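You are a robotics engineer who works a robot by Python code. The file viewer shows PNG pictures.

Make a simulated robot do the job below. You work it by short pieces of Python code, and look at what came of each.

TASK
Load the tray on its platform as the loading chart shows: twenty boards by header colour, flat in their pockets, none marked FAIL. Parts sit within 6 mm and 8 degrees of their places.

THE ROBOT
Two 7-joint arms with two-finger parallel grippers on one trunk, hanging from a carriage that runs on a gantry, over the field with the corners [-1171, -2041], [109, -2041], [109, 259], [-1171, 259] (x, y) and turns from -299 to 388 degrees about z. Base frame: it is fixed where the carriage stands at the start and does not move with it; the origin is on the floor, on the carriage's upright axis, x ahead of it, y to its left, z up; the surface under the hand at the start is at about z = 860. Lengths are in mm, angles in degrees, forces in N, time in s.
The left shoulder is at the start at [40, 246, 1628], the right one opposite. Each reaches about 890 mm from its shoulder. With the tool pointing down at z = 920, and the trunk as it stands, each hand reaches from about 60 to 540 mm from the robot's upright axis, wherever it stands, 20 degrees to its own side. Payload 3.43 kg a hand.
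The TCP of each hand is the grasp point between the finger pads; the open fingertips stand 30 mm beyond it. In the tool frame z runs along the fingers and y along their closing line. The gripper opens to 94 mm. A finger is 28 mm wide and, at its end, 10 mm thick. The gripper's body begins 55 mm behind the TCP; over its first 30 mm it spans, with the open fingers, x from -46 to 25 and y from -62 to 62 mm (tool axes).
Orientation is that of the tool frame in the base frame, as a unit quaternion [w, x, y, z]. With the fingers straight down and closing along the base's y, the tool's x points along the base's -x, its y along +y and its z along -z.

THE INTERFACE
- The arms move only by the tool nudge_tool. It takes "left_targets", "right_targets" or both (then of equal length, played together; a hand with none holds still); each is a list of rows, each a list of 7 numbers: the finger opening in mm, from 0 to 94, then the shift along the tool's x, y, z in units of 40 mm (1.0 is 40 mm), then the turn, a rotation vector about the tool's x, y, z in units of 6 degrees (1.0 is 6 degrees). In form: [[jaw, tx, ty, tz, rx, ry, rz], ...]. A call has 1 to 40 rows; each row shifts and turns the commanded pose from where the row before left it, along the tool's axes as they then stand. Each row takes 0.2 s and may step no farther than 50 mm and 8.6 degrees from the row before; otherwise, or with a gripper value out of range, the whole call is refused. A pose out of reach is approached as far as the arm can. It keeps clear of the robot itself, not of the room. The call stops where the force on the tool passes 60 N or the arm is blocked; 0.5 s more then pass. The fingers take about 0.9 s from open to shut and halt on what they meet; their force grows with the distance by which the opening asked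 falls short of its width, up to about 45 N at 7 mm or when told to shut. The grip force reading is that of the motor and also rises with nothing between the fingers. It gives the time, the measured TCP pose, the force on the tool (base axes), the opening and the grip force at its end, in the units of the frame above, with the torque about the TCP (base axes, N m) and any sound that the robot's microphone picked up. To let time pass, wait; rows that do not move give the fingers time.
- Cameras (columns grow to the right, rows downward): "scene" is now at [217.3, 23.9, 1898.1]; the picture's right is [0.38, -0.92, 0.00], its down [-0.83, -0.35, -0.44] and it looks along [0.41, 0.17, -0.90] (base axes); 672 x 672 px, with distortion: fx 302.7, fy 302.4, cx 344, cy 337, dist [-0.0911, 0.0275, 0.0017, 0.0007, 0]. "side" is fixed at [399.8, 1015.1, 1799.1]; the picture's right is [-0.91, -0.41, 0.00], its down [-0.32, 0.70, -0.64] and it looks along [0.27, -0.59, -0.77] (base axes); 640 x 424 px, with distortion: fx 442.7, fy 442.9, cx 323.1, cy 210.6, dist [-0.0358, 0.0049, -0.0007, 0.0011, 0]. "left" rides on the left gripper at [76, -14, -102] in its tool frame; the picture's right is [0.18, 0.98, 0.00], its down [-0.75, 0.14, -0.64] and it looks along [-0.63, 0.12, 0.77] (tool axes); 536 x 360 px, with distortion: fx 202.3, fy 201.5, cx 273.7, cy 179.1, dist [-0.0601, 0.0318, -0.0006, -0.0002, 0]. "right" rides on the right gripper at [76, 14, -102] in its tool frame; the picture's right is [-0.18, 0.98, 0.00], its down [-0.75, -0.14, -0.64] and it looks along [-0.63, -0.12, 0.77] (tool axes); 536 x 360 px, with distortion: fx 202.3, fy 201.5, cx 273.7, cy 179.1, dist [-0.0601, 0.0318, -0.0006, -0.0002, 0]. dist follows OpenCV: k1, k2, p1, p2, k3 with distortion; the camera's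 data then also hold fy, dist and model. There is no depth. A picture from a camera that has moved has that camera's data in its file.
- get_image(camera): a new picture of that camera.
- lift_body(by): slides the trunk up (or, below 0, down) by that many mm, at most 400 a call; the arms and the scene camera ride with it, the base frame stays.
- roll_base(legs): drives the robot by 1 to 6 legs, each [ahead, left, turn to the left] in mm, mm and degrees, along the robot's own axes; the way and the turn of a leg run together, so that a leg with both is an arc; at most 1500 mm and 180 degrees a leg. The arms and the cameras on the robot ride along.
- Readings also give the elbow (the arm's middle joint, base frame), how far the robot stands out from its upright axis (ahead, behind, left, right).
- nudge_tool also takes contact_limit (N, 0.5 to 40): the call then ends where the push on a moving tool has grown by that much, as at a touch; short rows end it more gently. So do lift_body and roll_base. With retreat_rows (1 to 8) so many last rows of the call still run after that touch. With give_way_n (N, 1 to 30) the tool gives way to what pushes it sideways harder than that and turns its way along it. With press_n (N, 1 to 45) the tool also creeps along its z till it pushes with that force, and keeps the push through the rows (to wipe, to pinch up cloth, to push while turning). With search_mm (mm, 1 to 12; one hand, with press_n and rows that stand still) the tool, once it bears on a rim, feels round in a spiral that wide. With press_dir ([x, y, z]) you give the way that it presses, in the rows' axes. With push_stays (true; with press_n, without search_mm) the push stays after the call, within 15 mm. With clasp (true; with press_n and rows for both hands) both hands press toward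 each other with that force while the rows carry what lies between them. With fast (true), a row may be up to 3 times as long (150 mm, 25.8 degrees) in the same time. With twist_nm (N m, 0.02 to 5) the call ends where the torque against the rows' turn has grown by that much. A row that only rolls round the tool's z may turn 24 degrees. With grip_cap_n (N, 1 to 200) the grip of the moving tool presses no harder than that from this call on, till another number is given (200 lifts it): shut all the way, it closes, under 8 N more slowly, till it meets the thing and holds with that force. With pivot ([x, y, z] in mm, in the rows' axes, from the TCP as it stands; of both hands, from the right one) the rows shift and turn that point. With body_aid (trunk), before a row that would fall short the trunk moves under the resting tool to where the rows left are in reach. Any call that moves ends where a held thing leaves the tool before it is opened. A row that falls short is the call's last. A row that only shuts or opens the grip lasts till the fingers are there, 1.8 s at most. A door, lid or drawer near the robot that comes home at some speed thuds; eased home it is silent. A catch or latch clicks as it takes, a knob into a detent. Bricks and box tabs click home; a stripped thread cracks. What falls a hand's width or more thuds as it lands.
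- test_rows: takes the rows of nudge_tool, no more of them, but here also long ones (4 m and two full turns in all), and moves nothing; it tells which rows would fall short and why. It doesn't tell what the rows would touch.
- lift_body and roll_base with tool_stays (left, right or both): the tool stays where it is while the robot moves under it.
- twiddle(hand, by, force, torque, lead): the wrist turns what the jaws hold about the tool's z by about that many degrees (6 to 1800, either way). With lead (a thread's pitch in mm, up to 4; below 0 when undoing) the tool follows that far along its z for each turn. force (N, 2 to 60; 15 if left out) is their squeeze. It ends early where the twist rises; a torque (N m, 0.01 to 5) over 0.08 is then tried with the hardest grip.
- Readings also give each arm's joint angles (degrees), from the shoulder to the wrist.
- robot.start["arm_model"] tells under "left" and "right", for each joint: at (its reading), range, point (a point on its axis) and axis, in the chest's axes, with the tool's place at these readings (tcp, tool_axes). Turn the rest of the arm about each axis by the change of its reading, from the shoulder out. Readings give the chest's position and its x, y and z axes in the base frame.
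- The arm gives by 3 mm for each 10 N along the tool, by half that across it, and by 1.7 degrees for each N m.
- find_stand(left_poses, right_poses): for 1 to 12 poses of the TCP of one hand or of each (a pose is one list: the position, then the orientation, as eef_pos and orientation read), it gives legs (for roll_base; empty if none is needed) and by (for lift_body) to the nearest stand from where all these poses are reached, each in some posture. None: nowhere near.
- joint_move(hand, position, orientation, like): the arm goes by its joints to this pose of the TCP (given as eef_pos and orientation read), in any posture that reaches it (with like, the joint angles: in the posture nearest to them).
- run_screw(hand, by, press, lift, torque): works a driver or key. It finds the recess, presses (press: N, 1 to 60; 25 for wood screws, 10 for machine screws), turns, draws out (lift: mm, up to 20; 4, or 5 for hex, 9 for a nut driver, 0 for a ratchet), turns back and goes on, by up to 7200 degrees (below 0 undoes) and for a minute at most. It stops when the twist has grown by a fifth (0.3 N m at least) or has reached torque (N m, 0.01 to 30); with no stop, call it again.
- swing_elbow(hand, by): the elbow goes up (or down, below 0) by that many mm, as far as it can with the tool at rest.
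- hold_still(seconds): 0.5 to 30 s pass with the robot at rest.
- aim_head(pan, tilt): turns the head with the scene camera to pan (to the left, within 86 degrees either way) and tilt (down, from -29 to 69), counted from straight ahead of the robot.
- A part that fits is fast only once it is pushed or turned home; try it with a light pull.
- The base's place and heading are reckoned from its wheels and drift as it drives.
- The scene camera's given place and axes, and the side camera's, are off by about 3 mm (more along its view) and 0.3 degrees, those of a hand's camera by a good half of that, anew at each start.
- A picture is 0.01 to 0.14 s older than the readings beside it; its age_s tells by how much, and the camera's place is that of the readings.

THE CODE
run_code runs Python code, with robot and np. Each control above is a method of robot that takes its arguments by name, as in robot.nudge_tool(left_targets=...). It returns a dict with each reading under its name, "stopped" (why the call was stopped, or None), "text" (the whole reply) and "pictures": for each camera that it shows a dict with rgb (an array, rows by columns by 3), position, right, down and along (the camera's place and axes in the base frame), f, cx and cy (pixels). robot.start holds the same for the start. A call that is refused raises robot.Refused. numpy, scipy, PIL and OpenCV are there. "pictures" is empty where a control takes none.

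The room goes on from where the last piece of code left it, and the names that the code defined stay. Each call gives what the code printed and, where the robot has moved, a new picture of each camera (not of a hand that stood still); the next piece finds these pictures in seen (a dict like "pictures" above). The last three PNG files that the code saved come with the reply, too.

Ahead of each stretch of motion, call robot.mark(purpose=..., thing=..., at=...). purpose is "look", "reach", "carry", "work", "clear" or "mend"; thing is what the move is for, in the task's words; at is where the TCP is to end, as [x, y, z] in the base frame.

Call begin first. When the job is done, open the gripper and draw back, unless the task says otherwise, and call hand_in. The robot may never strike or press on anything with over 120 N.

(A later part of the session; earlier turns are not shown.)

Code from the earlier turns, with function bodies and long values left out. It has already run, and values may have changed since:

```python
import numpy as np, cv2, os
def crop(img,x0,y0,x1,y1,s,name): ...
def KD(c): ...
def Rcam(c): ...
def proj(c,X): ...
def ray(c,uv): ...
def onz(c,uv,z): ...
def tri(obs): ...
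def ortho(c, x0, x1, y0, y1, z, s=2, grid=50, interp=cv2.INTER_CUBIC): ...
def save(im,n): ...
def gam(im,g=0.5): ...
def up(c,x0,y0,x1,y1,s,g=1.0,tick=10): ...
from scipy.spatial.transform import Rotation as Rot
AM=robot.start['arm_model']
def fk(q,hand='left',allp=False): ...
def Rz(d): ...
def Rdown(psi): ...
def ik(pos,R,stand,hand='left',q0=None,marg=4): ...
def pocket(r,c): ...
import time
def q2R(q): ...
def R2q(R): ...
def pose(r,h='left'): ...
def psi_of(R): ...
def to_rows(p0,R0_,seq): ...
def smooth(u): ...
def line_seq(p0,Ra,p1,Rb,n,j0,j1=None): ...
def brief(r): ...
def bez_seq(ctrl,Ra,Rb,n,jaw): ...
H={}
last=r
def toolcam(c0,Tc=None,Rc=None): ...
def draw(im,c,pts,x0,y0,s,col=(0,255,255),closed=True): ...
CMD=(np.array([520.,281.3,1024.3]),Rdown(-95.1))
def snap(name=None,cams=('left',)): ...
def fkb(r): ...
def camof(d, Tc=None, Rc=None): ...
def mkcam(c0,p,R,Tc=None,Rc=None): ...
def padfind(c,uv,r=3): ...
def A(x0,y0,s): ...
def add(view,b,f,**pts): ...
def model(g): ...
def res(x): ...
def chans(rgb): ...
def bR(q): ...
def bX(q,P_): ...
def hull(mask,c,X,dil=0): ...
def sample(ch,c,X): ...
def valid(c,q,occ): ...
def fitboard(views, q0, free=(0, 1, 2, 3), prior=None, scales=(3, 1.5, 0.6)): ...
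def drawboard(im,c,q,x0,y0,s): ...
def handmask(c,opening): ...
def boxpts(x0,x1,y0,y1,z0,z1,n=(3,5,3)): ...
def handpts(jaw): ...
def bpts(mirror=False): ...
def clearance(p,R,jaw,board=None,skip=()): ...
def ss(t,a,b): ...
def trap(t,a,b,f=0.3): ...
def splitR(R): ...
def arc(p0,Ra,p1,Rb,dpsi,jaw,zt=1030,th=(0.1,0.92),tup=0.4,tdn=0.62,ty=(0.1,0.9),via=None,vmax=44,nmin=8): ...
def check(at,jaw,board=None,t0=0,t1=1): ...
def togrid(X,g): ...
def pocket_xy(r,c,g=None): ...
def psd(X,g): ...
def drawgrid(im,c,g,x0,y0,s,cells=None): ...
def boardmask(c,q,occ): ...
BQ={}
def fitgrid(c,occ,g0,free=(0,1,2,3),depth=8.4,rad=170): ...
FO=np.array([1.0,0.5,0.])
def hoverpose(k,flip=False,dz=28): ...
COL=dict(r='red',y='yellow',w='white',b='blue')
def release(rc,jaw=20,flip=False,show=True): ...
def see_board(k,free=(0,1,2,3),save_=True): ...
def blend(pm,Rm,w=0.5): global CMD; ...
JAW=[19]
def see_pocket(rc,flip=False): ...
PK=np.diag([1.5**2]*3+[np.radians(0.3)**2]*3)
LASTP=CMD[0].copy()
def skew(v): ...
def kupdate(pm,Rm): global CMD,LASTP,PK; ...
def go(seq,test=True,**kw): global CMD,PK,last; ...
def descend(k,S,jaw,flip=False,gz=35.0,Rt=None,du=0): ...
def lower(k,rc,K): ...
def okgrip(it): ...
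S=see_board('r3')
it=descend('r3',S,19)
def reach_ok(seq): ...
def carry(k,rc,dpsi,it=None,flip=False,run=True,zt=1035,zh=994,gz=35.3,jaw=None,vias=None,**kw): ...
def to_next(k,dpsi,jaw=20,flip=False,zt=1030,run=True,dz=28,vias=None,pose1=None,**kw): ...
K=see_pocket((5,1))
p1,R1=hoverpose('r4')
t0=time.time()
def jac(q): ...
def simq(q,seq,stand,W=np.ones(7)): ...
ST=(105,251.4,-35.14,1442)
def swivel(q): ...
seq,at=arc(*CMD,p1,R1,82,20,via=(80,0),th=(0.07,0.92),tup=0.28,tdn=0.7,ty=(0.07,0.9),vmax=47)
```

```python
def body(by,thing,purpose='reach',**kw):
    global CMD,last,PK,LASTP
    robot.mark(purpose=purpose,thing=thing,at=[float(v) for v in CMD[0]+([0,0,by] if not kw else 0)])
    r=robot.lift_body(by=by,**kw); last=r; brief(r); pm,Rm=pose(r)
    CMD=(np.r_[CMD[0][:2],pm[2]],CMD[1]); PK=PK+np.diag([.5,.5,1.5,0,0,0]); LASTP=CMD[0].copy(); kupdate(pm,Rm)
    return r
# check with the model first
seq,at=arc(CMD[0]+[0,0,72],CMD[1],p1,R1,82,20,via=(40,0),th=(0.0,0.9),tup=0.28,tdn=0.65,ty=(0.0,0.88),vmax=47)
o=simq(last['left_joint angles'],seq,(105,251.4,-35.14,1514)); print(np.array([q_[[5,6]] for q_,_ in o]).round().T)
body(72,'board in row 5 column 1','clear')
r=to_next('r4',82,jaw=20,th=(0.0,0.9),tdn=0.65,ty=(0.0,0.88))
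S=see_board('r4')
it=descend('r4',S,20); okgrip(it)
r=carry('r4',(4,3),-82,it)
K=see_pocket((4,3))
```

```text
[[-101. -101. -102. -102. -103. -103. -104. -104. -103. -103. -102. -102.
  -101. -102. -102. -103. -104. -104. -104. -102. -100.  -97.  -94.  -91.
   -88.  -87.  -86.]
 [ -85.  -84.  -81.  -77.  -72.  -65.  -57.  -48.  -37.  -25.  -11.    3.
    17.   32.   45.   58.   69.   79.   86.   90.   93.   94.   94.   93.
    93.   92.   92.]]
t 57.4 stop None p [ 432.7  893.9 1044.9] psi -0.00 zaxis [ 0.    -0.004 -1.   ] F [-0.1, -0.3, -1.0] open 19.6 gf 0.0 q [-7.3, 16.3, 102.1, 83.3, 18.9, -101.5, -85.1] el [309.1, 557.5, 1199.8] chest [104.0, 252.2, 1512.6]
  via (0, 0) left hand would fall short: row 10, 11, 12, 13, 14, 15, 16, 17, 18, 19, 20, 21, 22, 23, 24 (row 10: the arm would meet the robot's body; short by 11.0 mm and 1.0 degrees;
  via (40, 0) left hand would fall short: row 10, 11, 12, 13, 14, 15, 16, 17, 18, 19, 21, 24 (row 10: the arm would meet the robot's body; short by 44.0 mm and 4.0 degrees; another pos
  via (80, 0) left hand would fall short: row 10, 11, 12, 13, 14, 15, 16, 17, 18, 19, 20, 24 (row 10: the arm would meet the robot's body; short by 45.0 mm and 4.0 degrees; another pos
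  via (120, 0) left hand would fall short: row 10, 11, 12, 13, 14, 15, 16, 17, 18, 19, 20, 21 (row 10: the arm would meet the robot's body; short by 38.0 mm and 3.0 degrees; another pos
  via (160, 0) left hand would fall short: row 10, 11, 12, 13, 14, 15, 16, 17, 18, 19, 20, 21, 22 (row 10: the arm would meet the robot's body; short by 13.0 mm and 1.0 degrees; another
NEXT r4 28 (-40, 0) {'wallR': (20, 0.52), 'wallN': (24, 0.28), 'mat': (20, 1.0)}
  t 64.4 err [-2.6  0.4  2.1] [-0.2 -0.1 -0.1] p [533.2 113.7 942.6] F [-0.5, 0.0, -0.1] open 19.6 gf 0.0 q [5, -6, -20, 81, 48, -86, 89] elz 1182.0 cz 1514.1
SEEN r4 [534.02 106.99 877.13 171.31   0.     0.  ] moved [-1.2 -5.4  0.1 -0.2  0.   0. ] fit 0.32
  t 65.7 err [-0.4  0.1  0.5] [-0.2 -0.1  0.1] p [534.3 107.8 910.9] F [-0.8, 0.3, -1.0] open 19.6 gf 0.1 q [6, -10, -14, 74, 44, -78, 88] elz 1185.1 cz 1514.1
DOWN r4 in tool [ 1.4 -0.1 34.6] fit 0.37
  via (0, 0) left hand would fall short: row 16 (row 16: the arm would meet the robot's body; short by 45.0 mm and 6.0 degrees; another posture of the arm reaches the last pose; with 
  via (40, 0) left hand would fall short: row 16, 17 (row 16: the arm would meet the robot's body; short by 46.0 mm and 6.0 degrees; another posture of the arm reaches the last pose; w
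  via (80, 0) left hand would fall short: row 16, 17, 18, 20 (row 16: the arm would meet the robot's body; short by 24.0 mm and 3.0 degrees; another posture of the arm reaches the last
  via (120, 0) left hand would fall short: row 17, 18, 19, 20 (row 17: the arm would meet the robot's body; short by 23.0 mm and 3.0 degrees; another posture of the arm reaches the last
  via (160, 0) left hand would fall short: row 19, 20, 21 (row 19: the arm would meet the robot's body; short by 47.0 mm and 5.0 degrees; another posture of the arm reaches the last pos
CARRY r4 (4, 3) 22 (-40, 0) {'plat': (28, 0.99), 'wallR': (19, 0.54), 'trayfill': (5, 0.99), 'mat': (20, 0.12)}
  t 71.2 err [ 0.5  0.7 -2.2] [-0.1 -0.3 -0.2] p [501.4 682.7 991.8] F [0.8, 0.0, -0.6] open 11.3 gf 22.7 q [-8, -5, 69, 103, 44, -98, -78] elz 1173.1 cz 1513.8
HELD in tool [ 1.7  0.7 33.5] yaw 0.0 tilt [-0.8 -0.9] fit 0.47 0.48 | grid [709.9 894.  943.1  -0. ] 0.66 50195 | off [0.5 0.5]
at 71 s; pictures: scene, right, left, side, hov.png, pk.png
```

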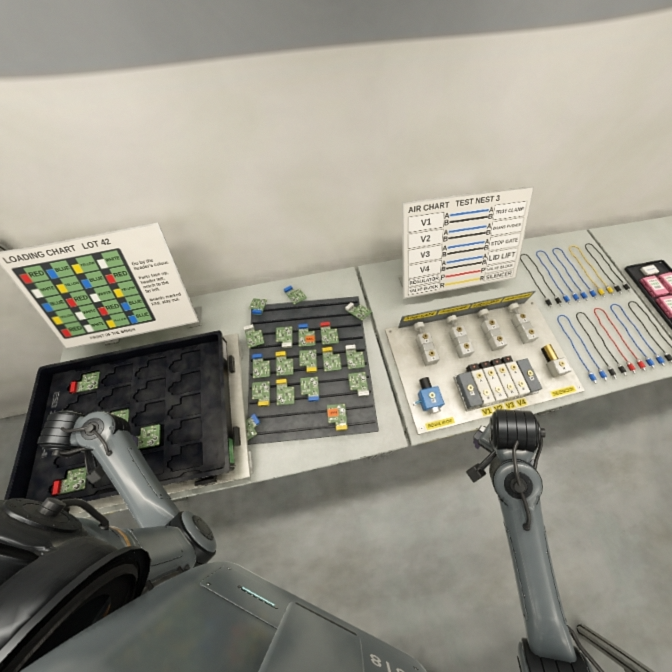

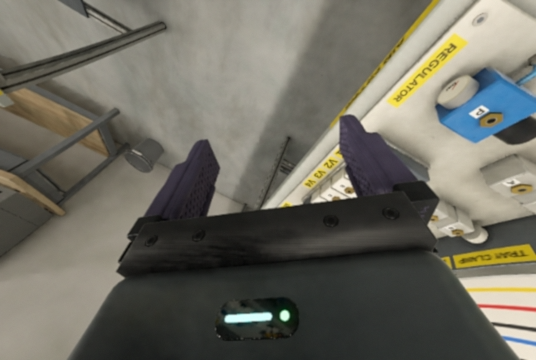

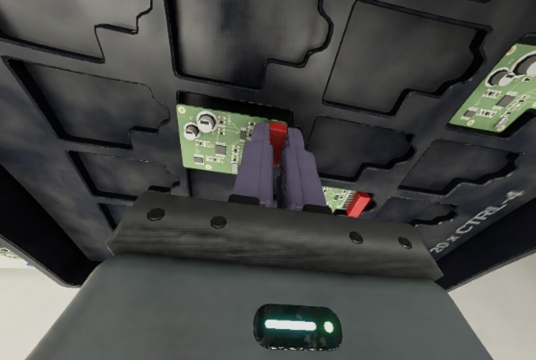

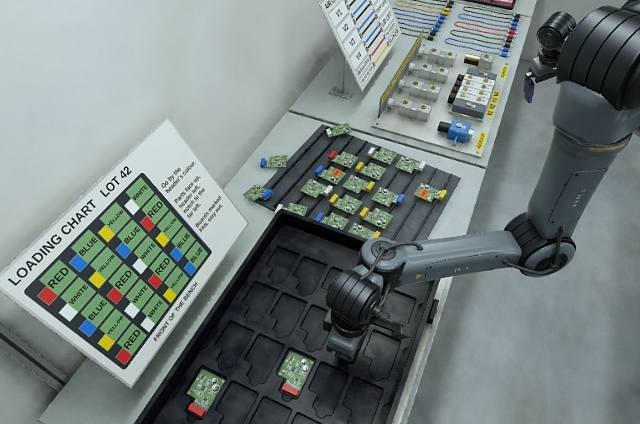

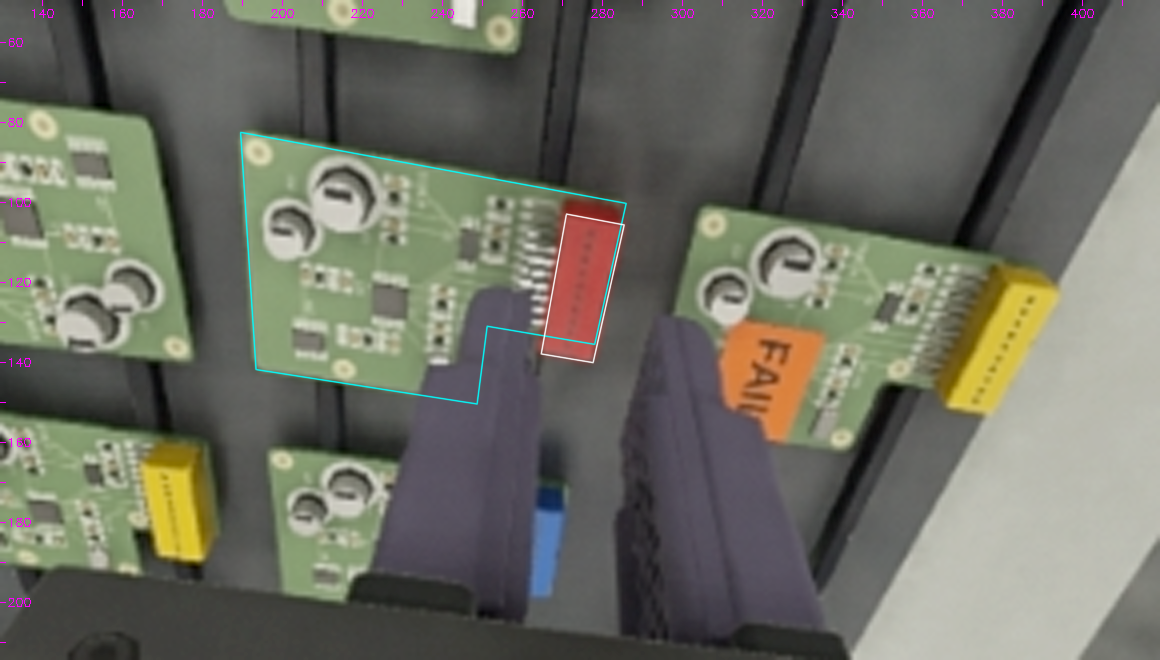

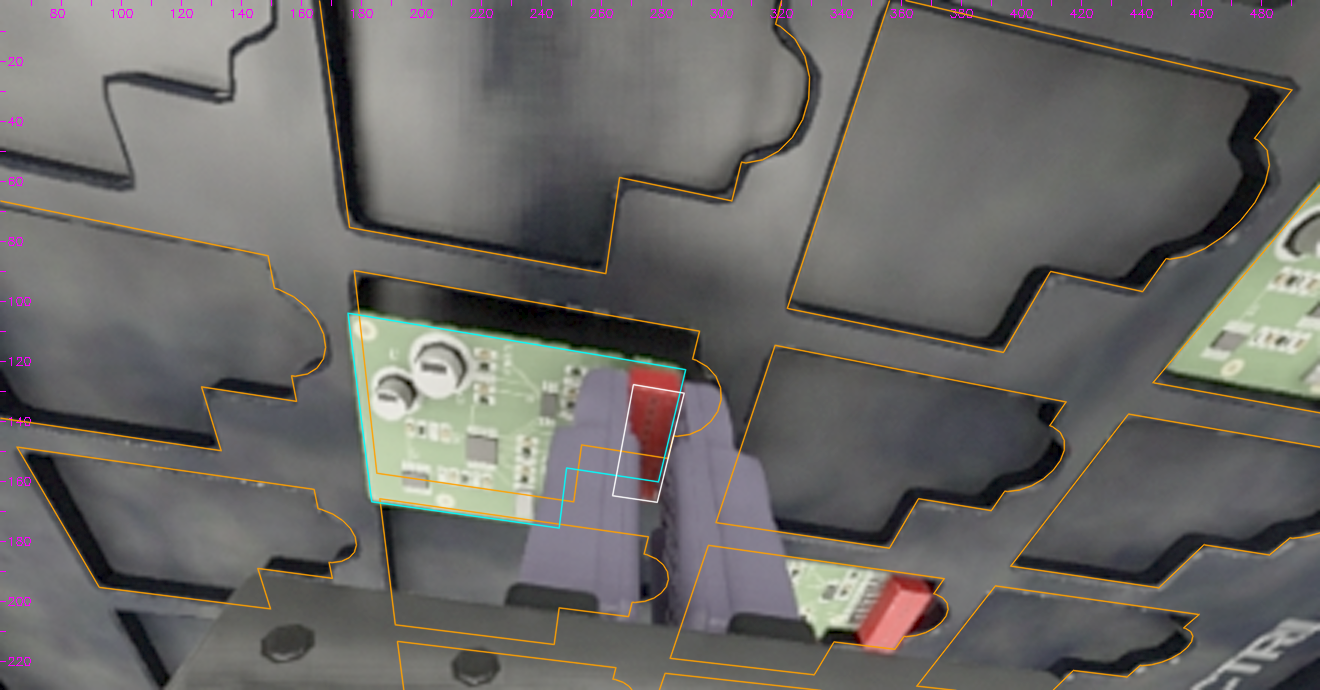

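```python
SH=np.array([279.,430.])
def arc(p0,Ra,p1,Rb,dpsi,jaw,zt=1030,th=(0.1,0.92),tup=0.4,tdn=0.62,ty=(0.1,0.9),via=None,vmax=44,nmin=8,lean=0):
    psa,ta=splitR(Ra); psb,tb=splitR(Rb)
    dpsi=dpsi+((psb-psa-dpsi+180)%360-180)
    p1=np.array(p1,float)
    def at(t):
        s=float(trap(t,*th)); y=float(trap(t,*ty,f=0.2))
        xy=p0[:2]*(1-s)+p1[:2]*s
        if via is not None: xy=xy+4*s*(1-s)*np.array(via)
        z=p0[2]+(zt-p0[2])*ss(t,0,tup)+(p1[2]-zt)*ss(t,tdn,1)
        R=Rdown(psa+dpsi*y)@Rot.from_rotvec(ta*(1-y)+tb*y).as_matrix()
        if lean:
            w=ss(t,0.1,0.38)*(1-ss(t,0.62,0.92)); d=xy-SH; d/=np.linalg.norm(d)
            R=Rot.from_rotvec(np.radians(lean)*w*np.array([d[1],-d[0],0])).as_matrix()@R
        return np.r_[xy,z],R
    for n in range(nmin,38):
        Ps=[at(k/n) for k in range(n+1)]
        if max(np.linalg.norm(a[0]-b[0]) for a,b in zip(Ps,Ps[1:]))<=vmax and max(np.degrees(Rot.from_matrix(a[1].T@b[1]).magnitude()) for a,b in zip(Ps,Ps[1:]))<=8.4: break
    return [(jaw,p,R) for p,R in Ps[1:]],at
CANDS=[((0,0),0,0),((0,0),10,5),((0,0),16,12),((50,0),16,12),((-40,0),0,0),((80,0),0,0),((100,0),20,18),((160,0),0,0)]
def plan(p0,Ra,p1,R1,dpsi,jaw,board,pre,zt,a,cands=None,ignore=('trayfill',),minc=10,t0=0.12):
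    for via,lean,dzt in (cands or CANDS):
        seq,at=arc(p0,Ra,p1,R1,dpsi,jaw,zt=zt+(dzt if board is not None else 0),via=via,lean=lean,**a); seq=pre+seq
        ck=check(at,max(jaw,11),board,t0,1)
        if not all(v[0]>=minc for kk,v in ck.items() if kk not in ignore) or ck.get('trayfill',(9,))[0]<2: print('  try',via,lean,'close',ck); continue
        ok,t=reach_ok(seq)
        if ok: print('PATH',len(seq),via,lean,ck); return seq
        print('  try',via,lean,t[28:150])
    raise RuntimeError('no path')
def carry(k,rc,dpsi,it=None,flip=False,run=True,zt=1035,zh=995,gz=35.3,cands=None,**kw):
    R1=Rdown(180 if flip else 0); p1=np.r_[pocket_xy(*rc),zh]-R1@FO
    p0,Ra=CMD; pre=[]
    if it is not None:
        dz=it[2]-gz
        if dz>1.2 or dz<-2.5:
            p0=p0+Ra@[0,0,dz]; pre=[(JAW[0],p0.copy(),Ra)]
    a=dict(th=(0.1,0.95),tup=0.34,tdn=0.7,ty=(0.1,0.9),vmax=47); a.update(kw)
    seq=plan(p0,Ra,p1,R1,dpsi,0,flip,pre+[(0,p0.copy(),Ra)],zt,a,cands,ignore=('trayfill','mat'))
    if not run: return
    robot.mark(purpose='carry',thing='board with %s header, row %d column %d'%(COL[k[0]],*rc),at=[float(p1[0]),float(p1[1]),974.])
    return go(seq,test=False,grip_cap_n=25)
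def to_next(k,dpsi,jaw=20,flip=False,zt=1030,run=True,dz=28,cands=None,pose1=None,**kw):
    p1,R1=hoverpose(k,flip,dz) if pose1 is None else pose1
    a=dict(th=(0.07,0.92),tup=0.28,tdn=0.7,ty=(0.07,0.9),vmax=47); a.update(kw)
    seq=plan(*CMD,p1,R1,dpsi,jaw,None,[],zt,a,cands)
    if not run: return
    robot.mark(purpose='reach',thing='board with %s header'%COL[k[0]],at=[float(v) for v in p1])
    return go(seq,test=False)
FO=np.array([2.0,0.6,0])
for k in('y1','y4','w3','b1'): BQ[k][1]-=6
BQ['w1'][1]-=5
def cycle(prev,k,rc,jaw=20):
    global K,S
    lower(prev[0],prev[1],K); release(prev[1],jaw)
    dpsi=(BQ[k][3]-90+180)%360-180
    to_next(k,dpsi,jaw=jaw); S=see_board(k)
    it=descend(k,S,jaw); okgrip(it)
    carry(k,rc,-dpsi,it); K=see_pocket(rc)
cycle(('r4',(4,3)),'b1',(3,1))
```

```text
t 72.7 err [0.6 1.4 1.4] [-0.1 -0.3 -0.1] p [501.6 682.9 975. ] F [-1.1, 0.0, -0.1] open 11.3 gf 21.5 q [-5, -6, 72, 100, 44, -94, -80] elz 1171.9 cz 1513.8
  t 73.4 err [0.7 1.2 1.1] [ 0.   0.3 -0. ] p [501.9 683.  975. ] F [-0.2, 1.2, -0.5] open 20.2 gf 0.1 q [-6, -6, 71, 100, 44, -94, -79] elz 1175.3 cz 1513.8
RELEASED (4, 3) off [1.3 0.2] yaw -0.1 below top 6.5 tilt [ 1.  -0.6] fit 0.46 0.67 57281 grid [709.5 895.2 944.8  -0. ]
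PATH 18 (0, 0) 0 {'wallR': (20, 0.52), 'trayfill': (13, 0.12), 'mat': (20, 1.0)}
  t 78.1 err [ 1.1 -0.7 -0.8] [ 0.2 -0.2 -0. ] p [546.7 183.  939.7] F [0.0, -0.3, 0.5] open 20.2 gf 0.1 q [-2, -1, -14, 90, 43, -87, 90] elz 1174.5 cz 1514.4
SEEN b1 [544.8  179.75 877.23 173.24   0.     0.  ] moved [ 0.1 -2.1  0.2  0.   0.   0. ] fit 0.33
  t 79.4 err [-0.3  0.9  1. ] [ 0.2 -0.2 -0. ] p [545.1 183.1 913.1] F [-0.5, -0.1, -0.1] open 20.2 gf 0.0 q [-2, -5, -10, 84, 40, -82, 88] elz 1178.8 cz 1514.4
DOWN b1 in tool [ 2.1  1.4 35.5] fit 0.4
  try (0, 0) 0 row 16, 17, 18, 19, 20, 21, 22 (row 16: the arm would meet the robot's body; short by 22.0 mm and 2.0 degrees; another pos
PATH 27 (0, 0) 10 {'plat': (29, 1.0), 'wallR': (22, 0.45), 'trayfill': (6, 1.0), 'mat': (23, 0.12)}
  t 86.0 err [-0.4  0.2  0.2] [0.1 0.2 0. ] p [571.6 894.  995.2] F [-0.7, -0.4, -0.1] open 11.1 gf 22.0 q [-2, 29, 93, 59, -1, -88, -57] elz 1229.3 cz 1514.4
HELD in tool [ 1.8  0.6 35.4] yaw 0.1 tilt [-0.7 -1. ] fit 0.37 0.37 | grid [709.6 894.3 944.5  -0. ] 0.77 25935 | off [ 0.1 -0.5]
at 86 s; pictures: scene, left, side, rel.png, hov.png, pk.png
```

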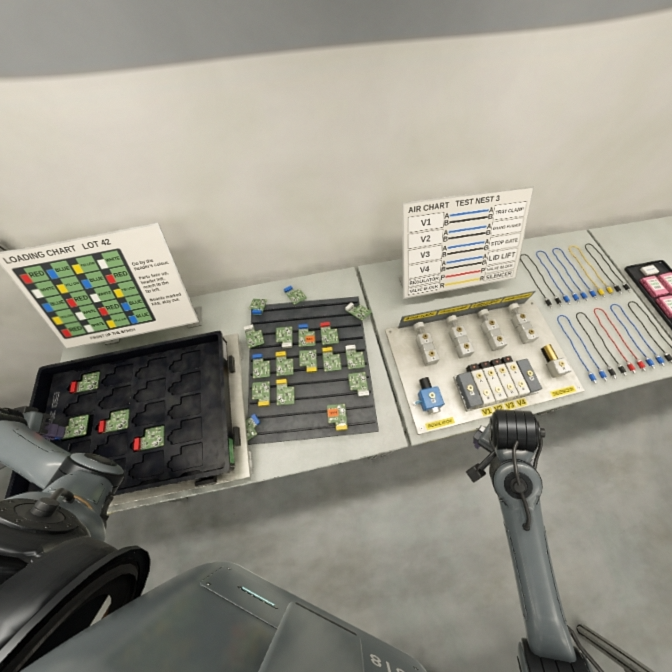

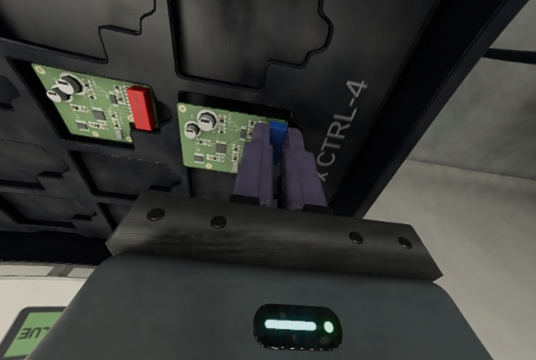

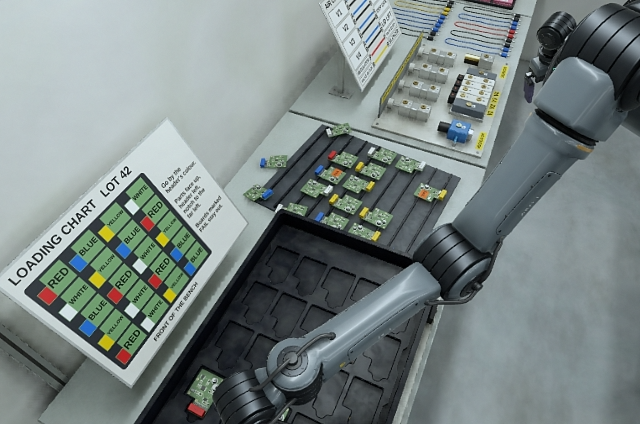

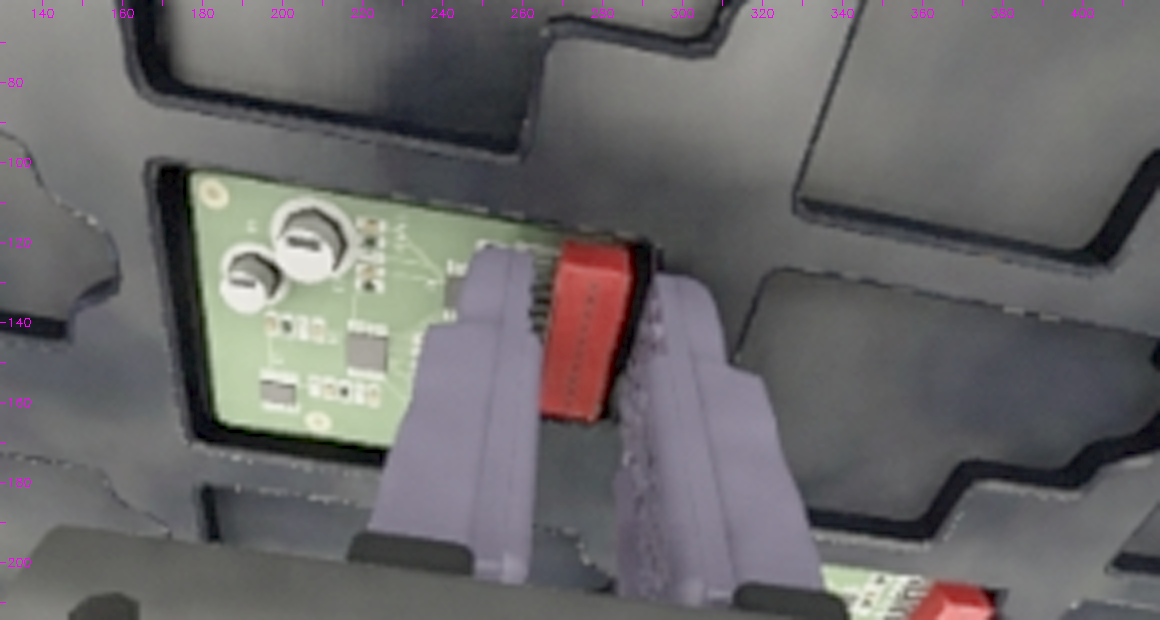

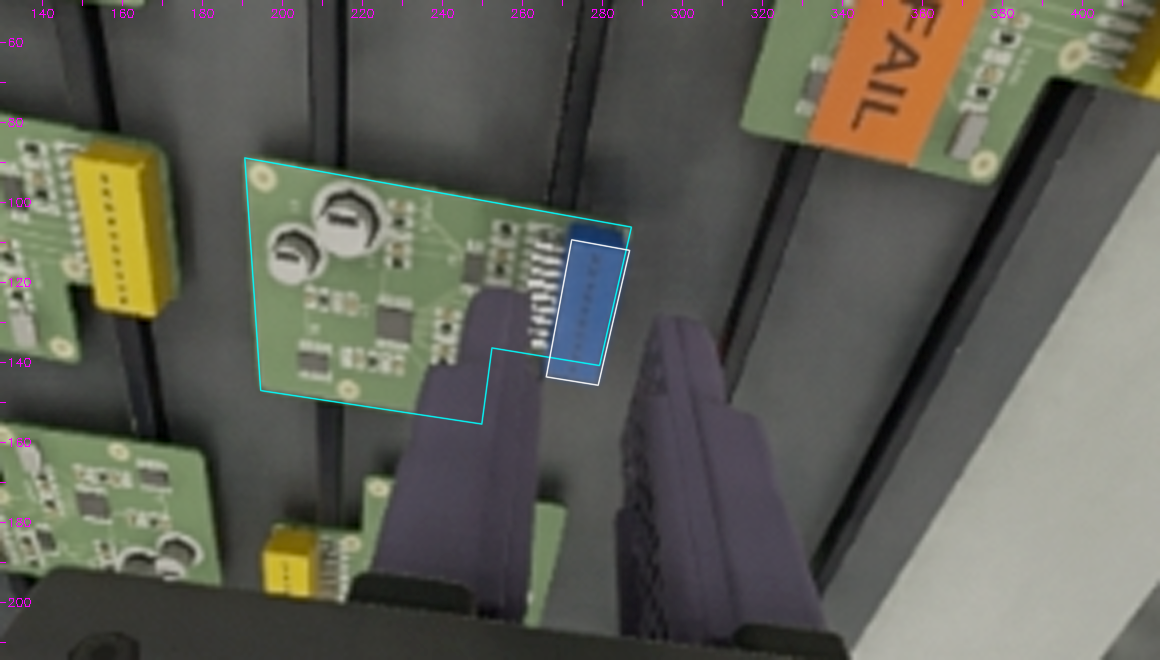

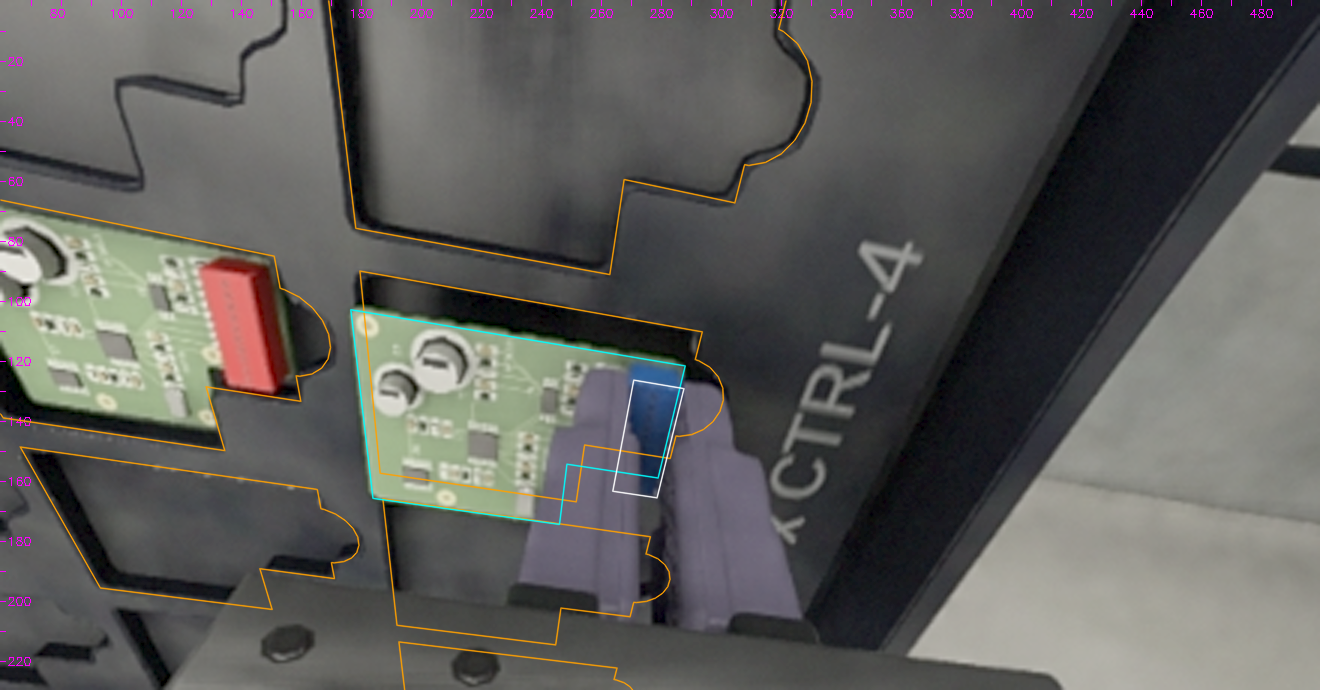

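```python
MOS=[]
_save=save
def save(im,n):
    if n in('rel.png','hov.png','pk.png'):
        MOS.append(cv2.resize(im,(420,225),interpolation=cv2.INTER_AREA)); return
    _save(im,n)
def flush():
    if not MOS: return
    ims=MOS+[np.zeros_like(MOS[0])]*(-len(MOS)%3)
    _save(np.vstack([np.hstack(ims[i:i+3]) for i in range(0,len(ims),3)]),'m.png'); MOS.clear()
GRID=np.array([709.8,894.3,944.0,-0.05])
try:
    cycle(('b1',(3,1)),'w1',(5,2))
    cycle(('w1',(5,2)),'y1',(5,3))
finally: flush()
```

```text
t 87.6 err [ 0.8 -0.5  0.5] [0.1 0.2 0.2] p [572.5 893.4 974.8] F [-0.3, -0.4, -0.2] open 11.1 gf 22.0 q [-2, 29, 93, 54, -1, -84, -57] elz 1234.4 cz 1514.4
  t 88.1 err [ 0.8 -0.3  0.4] [0.1 0.2 0.2] p [572.6 893.5 974.8] F [0.1, -0.2, -0.7] open 20.2 gf 0.1 q [-2, 29, 93, 54, -1, -84, -56] elz 1234.4 cz 1514.4
RELEASED (3, 1) off [ 1.5 -1. ] yaw -0.3 below top 7.7 tilt [ 0.5 -0.5] fit 0.36 0.69 29376 grid [709.3 895.  945.2  -0. ]
  try (0, 0) 0 row 19, 20, 21, 22, 23, 24, 25, 26, 27, 28 (row 19: joint 2, 3 at its end (1 is at the shoulder); short by 20.0 mm and 2.0
  try (0, 0) 10 row 28 (row 28: the arm would meet the robot's body; short by 15.0 mm and 1.0 degrees; another posture of the arm reaches 
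PATH 31 (0, 0) 16 {'wallR': (14, 0.52), 'trayfill': (13, 0.12), 'mat': (20, 1.0)}
  t 97.1 err [-0.2 -1.2 -0.7] [-0.1  0.1  0. ] p [527.6  30.4 939.8] F [-0.7, 0.4, -0.9] open 20.2 gf 0.0 q [14, -4, -21, 71, -12, -85, 154] elz 1193.7 cz 1513.9
SEEN w1 [527.4   28.41 876.98 174.99   0.     0.  ] moved [ 0.3 -1.3 -0.  -0.5  0.   0. ] fit 0.3
  t 98.5 err [-1.4 -0.6 -0.9] [-0.2  0.2 -0.1] p [526.7  30.  910.8] F [0.8, 0.6, -0.5] open 20.2 gf 0.0 q [15, -4, -22, 64, -10, -80, 153] elz 1196.3 cz 1513.9
DOWN w1 in tool [ 0.8  0.5 35.2] fit 0.36
  try (0, 0) 0 row 16 (row 16: the arm would meet the robot's body; short by 35.0 mm and 4.0 degrees; another posture of the arm reaches 
  try (0, 0) 10 row 15 (row 15: the arm would meet the robot's body; short by 16.0 mm and 2.0 degrees; another posture of the arm reaches 
PATH 29 (0, 0) 16 {'plat': (29, 1.0), 'wallR': (28, 0.55), 'wallN': (22, 1.0), 'trayfill': (6, 1.0), 'mat': (24, 0.12)}
  t 105.5 err [0.1 1.7 2.3] [-0.1  0.   0.2] p [431.9 789.5 997.3] F [0.7, 0.0, -0.1] open 11.0 gf 21.9 q [-57, 23, 60, 89, -74, -30, 61] elz 1335.8 cz 1513.7
HELD in tool [ 0.9  0.5 34.5] yaw 0.3 tilt [-0.3 -0.7] fit 0.4 0.4 | grid [709.2 894.4 944.7  -0. ] 0.64 9418 | off [1.1 0.3]
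  t 107.0 err [0.1 0.3 1.7] [-0.1 -0.   0.1] p [430.5 788.2 974.9] F [-0.1, -1.0, 1.4] open 11.0 gf 22.4 q [-55, 23, 58, 86, -71, -30, 57] elz 1327.2 cz 1513.8
  t 107.8 err [0.2 0.3 1.4] [-0.1 -0.   0.1] p [430.6 788.2 974.9] F [0.6, -0.7, 0.1] open 19.9 gf 0.1 q [-55, 23, 58, 86, -71, -30, 57] elz 1327.2 cz 1513.7
RELEASED (5, 2) off [ 1.2 -0.4] yaw -0.6 below top 6.2 tilt [ 0.6 -0.9] fit 0.45 0.57 8486 grid [709.3 893.7 944.2  -0. ]
  try (0, 0) 0 row 10, 11, 12, 13, 14 (row 10: joint 5, 7 at its end (1 is at the shoulder); short by 28.0 mm and 4.0 degrees; another po
  try (0, 0) 10 row 11, 12, 13, 14 (row 11: joint 5, 7 at its end (1 is at the shoulder); short by 34.0 mm and 6.0 degrees; another postur
  try (0, 0) 16 row 13, 14 (row 13: the arm would meet the robot's body; short by 29.0 mm and 6.0 degrees; another posture of the arm reac
  try (50, 0) 16 row 13, 14, 15 (row 13: joint 5, 7 at its end (1 is at the shoulder); short by 11.0 mm and 2.0 degrees; another posture of
  try (-40, 0) 0 row 11, 12, 13, 14 (row 11: joint 5, 7 at its end (1 is at the shoulder); short by 43.0 mm and 7.0 degrees; another postur
  try (80, 0) 0 row 12, 13, 14, 15, 16 (row 12: joint 5, 7 at its end (1 is at the shoulder); short by 33.0 mm and 5.0 degrees; another po
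PATH 21 (100, 0) 20 {'wallR': (14, 0.67), 'wallN': (28, 0.12), 'trayfill': (13, 0.12), 'mat': (20, 1.0)}
  t 112.4 err [-2.2 -1.1 -0.2] [ 0.2  0.1 -0. ] p [561.2 333.4 940.3] F [-0.5, -0.2, -0.9] open 19.9 gf 0.1 q [-12, -2, 24, 99, -47, -87, 141] elz 1174.9 cz 1514.2
SEEN y1 [560.84 332.18 876.83 173.09   0.     0.  ] moved [-1.8 -0.4 -0.2 -0.1  0.   0. ] fit 0.36
  t 113.9 err [ 0.7  0.2 -0.7] [ 0.2 -0.   0.1] p [562.8 334.7 911.1] F [0.0, 0.1, 0.1] open 19.9 gf 0.1 q [-12, 3, 19, 94, -43, -81, 143] elz 1179.1 cz 1514.2
DOWN y1 in tool [ 3.   0.5 33.5] fit 0.42
PATH 17 (0, 0) 0 {'plat': (14, 0.16), 'wallR': (19, 0.31), 'wallN': (21, 0.94), 'trayfill': (6, 0.99), 'mat': (21, 0.12)}
  t 119.8 err [-0.4  1.6  0. ] [-0.2  0.2 -0.1] p [431.4 683.4 995. ] F [0.2, 0.3, -0.5] open 10.8 gf 21.8 q [-10, -13, 75, 110, 49, -98, -89] elz 1181.4 cz 1514.1
HELD in tool [ 2.8  0.5 33.3] yaw 0.0 tilt [-0.2 -0.1] fit 0.54 0.54 | grid [710.4 895.1 944.2  -0. ] 0.66 9592 | off [-1.7 -0.5]
at 120 s; pictures: scene, left, side, m.png
```

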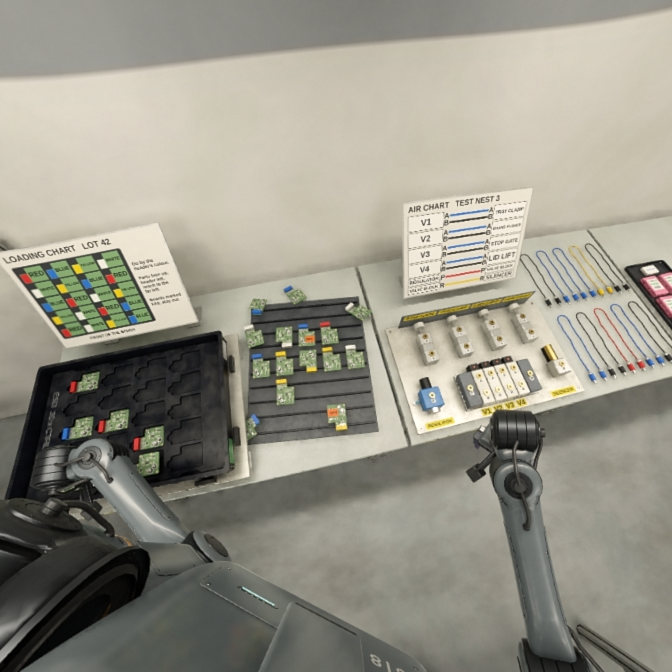

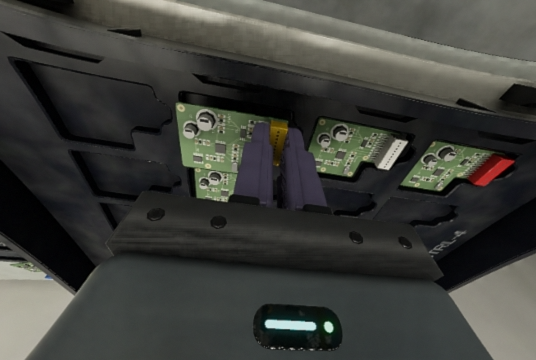

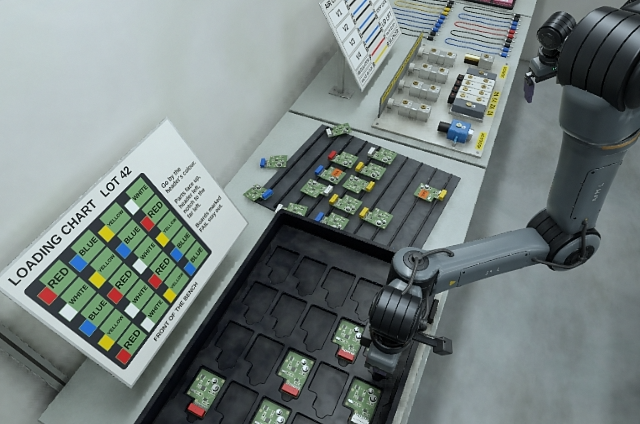

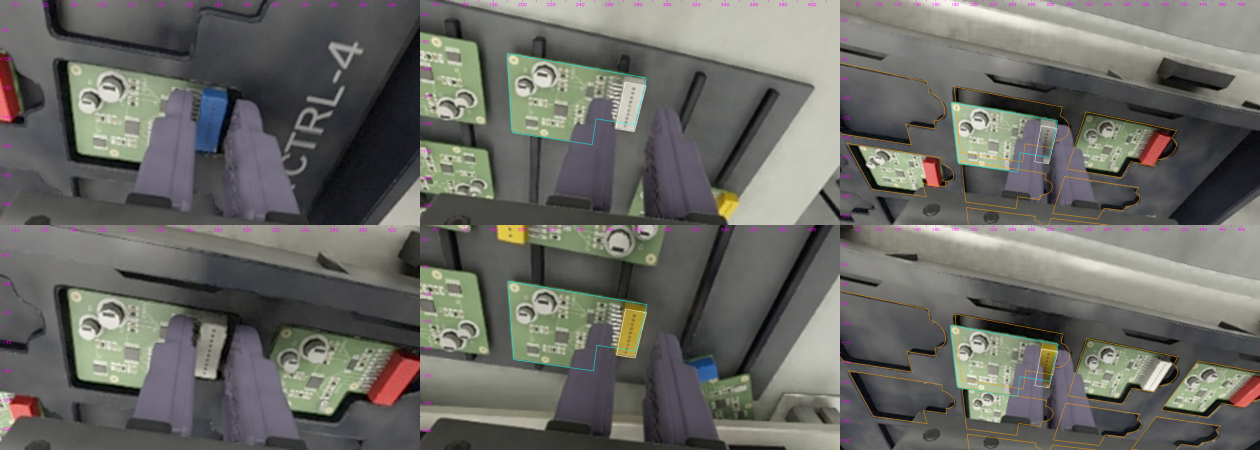

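```python
def lower(k,rc,K):
    q,g,pm=K['q'],K['g'],K['pm']
    assert K['e']<0.66 and K['eg']<0.95 and np.abs(g[:3]-GRID[:3]).max()<4,'bad fit'
    dy=((90+g[3]-q[3])+180)%360-180; assert abs(dy)<4
    it_z=pm[2]-q[2]
    zt=max(g[2]+30.0,g[2]-6.7+it_z)
    d=np.r_[pocket_xy(*rc,g)-q[:2]-[0.7,0],zt-pm[2]]+(pm-CMD[0])*[.6,.6,.2]
    p0,Ra=CMD; Rb=Rz(dy)@Ra; dz=d[2]
    zs=[dz*.15,dz*.38,dz*.6,dz+4,dz+1.5,dz]
    seq=[(0,p0+[d[0]*s,d[1]*s,z],Rb) for s,z in zip((.7,1,1,1,1,1),zs)]
    robot.mark(purpose='carry',thing='board with %s header, row %d column %d'%(COL[k[0]],*rc),at=[float(v) for v in p0+d])
    r=go(seq,contact_limit=4)
    assert r['left_eef_pos'][2]<zt+3,'stopped high'
    return r
try:
    cycle(('y1',(5,3)),'y2',(4,1))
    cycle(('y2',(4,1)),'y4',(2,2))
finally: flush()
```

```text
t 121.9 err [-2.1 -0.9  0.8] [-0.2  0.2 -0. ] p [430.5 681.8 974.4] F [-0.4, 0.6, -0.1] open 10.8 gf 22.4 q [-6, -13, 78, 106, 49, -94, -92] elz 1174.1 cz 1514.0
  STOP stopped in row 6 (left hand): the force on the tool changed by as much as was asked; the commanded pose now lies on the row's line, as far along as the tool got
  t 122.7 err [-1.8 -1.   0. ] [-0.2  0.2 -0.1] p [430.5 681.6 974.4] F [-0.8, -0.2, 1.1] open 20.1 gf 0.1 q [-6, -13, 78, 106, 49, -94, -92] elz 1174.1 cz 1514.1
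RELEASED (5, 3) off [1.1 0.3] yaw -0.4 below top 6.8 tilt [ 1.2 -0.7] fit 0.59 0.54 9358 grid [708.8 893.3 944.5  -0. ]
PATH 18 (0, 0) 0 {'wallR': (20, 0.58), 'wallN': (26, 0.12), 'trayfill': (13, 0.12), 'mat': (20, 1.0)}
  t 126.8 err [-0.3 -0.5 -1.4] [-0.3 -0.1  0.3] p [619.4 273.2 939.1] F [-0.1, -0.4, 0.2] open 20.1 gf 0.0 q [-2, -1, 8, 90, 16, -88, -86] elz 1174.8 cz 1513.8
SEEN y2 [619.91 275.61 877.15  -7.33   0.     0.  ] moved [-0.6  0.   0.1  0.   0.   0. ] fit 0.31
  t 128.2 err [-0.4  0.6 -1.3] [-0.2  0.   0.3] p [618.6 274.4 910.7] F [0.4, 0.3, -0.8] open 20.1 gf 0.1 q [-1, -2, 10, 85, 15, -83, -87] elz 1175.8 cz 1513.8
DOWN y2 in tool [ 1.4  0.2 35.4] fit 0.37
PATH 24 (0, 0) 0 {'plat': (29, 0.99), 'wallR': (19, 0.36), 'trayfill': (6, 0.99), 'mat': (21, 0.12)}
  t 134.3 err [ 0.8 -1.   0.4] [-0.1 -0.1 -0.3] p [502.7 892.8 995.4] F [0.2, 0.3, -1.0] open 11.0 gf 22.1 q [-1, 25, 95, 65, 39, -90, -98] elz 1220.1 cz 1513.9
HELD in tool [ 2.1  0.6 34.1] yaw -0.1 tilt [-0.4 -0.7] fit 0.44 0.45 | grid [710.5 891.  940.9  -0. ] 0.69 17473 | off [-0.6  1.9]
  t 136.1 err [ 0.5 -0.7  4.2] [-0.1  0.  -0.4] p [502.5 890.4 974.9] F [0.9, -0.4, 0.5] open 11.0 gf 21.9 q [0, 25, 96, 62, 37, -86, -98] elz 1219.9 cz 1513.8
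  STOP stopped in row 6 (left hand): the force on the tool changed by as much as was asked; the commanded pose now lies on the row's line, as far along as the tool got
Traceback (most recent call last):
  File "code44", line 18, in <module>
    cycle(('y2',(4,1)),'y4',(2,2))
    ~~~~~^^^^^^^^^^^^^^^^^^^^^^^^^
  File "code42", line 55, in cycle
    lower(prev[0],prev[1],K); release(prev[1],jaw)
    ~~~~~^^^^^^^^^^^^^^^^^^^
  File "code44", line 14, in lower
    assert r['left_eef_pos'][2]<zt+3,'stopped high'
           ^^^^^^^^^^^^^^^^^^^^^^^^^
AssertionError: stopped high
at 136 s; pictures: scene, left, side, m.png
```

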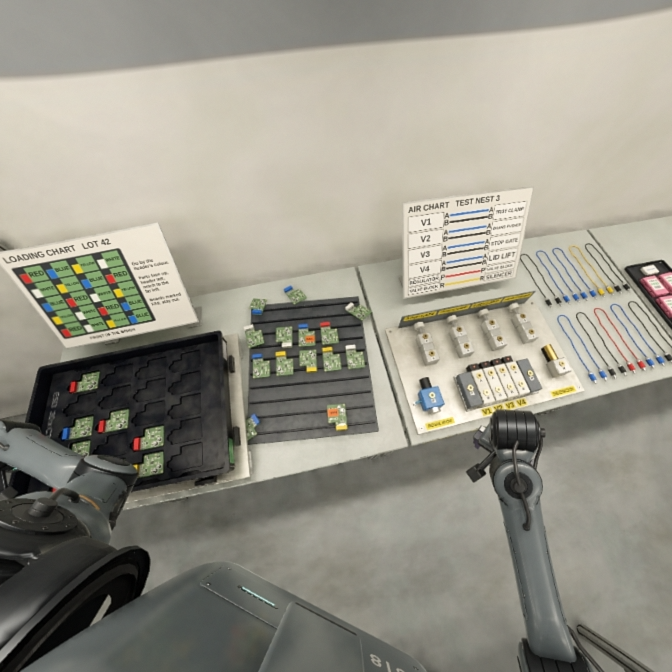

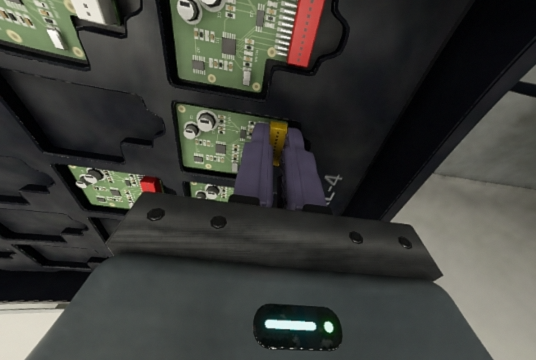

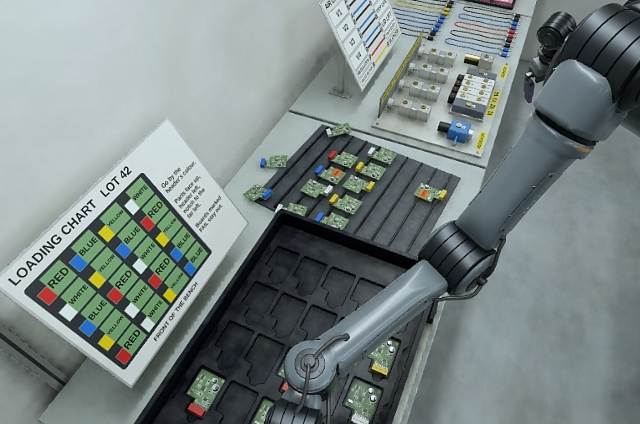

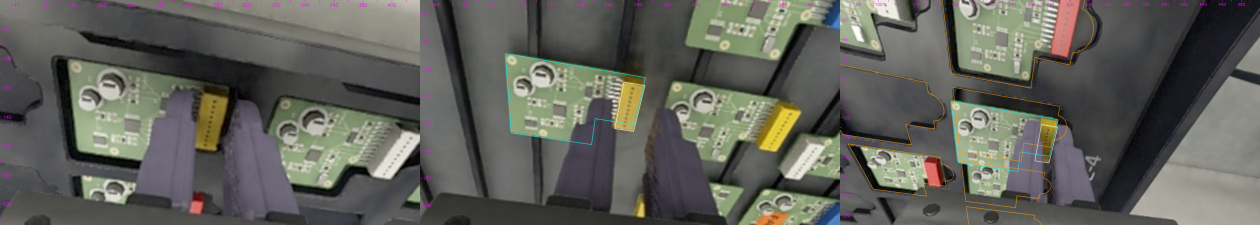

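```python
GRID=np.array([709.8,894.3,944.3,-0.05])
d=snap('x'); pm,Rm=camof(d); c=mkcam(d['pictures']['left'],pm,Rm); occ=handmask(c,11)
q,e=fitboard([(c,occ)],np.r_[pm+Rm@[2,.5,34.1],90,0,0]); q6,_=fitboard([(c,occ)],q,free=range(6),scales=(1.5,.6))
print(q.round(1),q6.round(1),e,(q[:2]-pocket_xy(4,1)).round(1))
g,eg,n=fitgrid(c,boardmask(c,q,occ),GRID,free=(0,1)); print(g.round(1),eg,n)
im=up(c,150,70,350,200,5,0.55); drawgrid(im,c,GRID,150,70,5); save(im,'a.png')
```

```text
[501.1 890.5 939.7  89.6   0.    0. ] [501.2 890.4 939.6  89.8  -0.5  -0.6] 0.3901323722412706 [ 1.2 -3.8]
[710.1 893.  944.3  -0. ] 0.7788766119400673 20713
at 136 s; pictures: a.png
```

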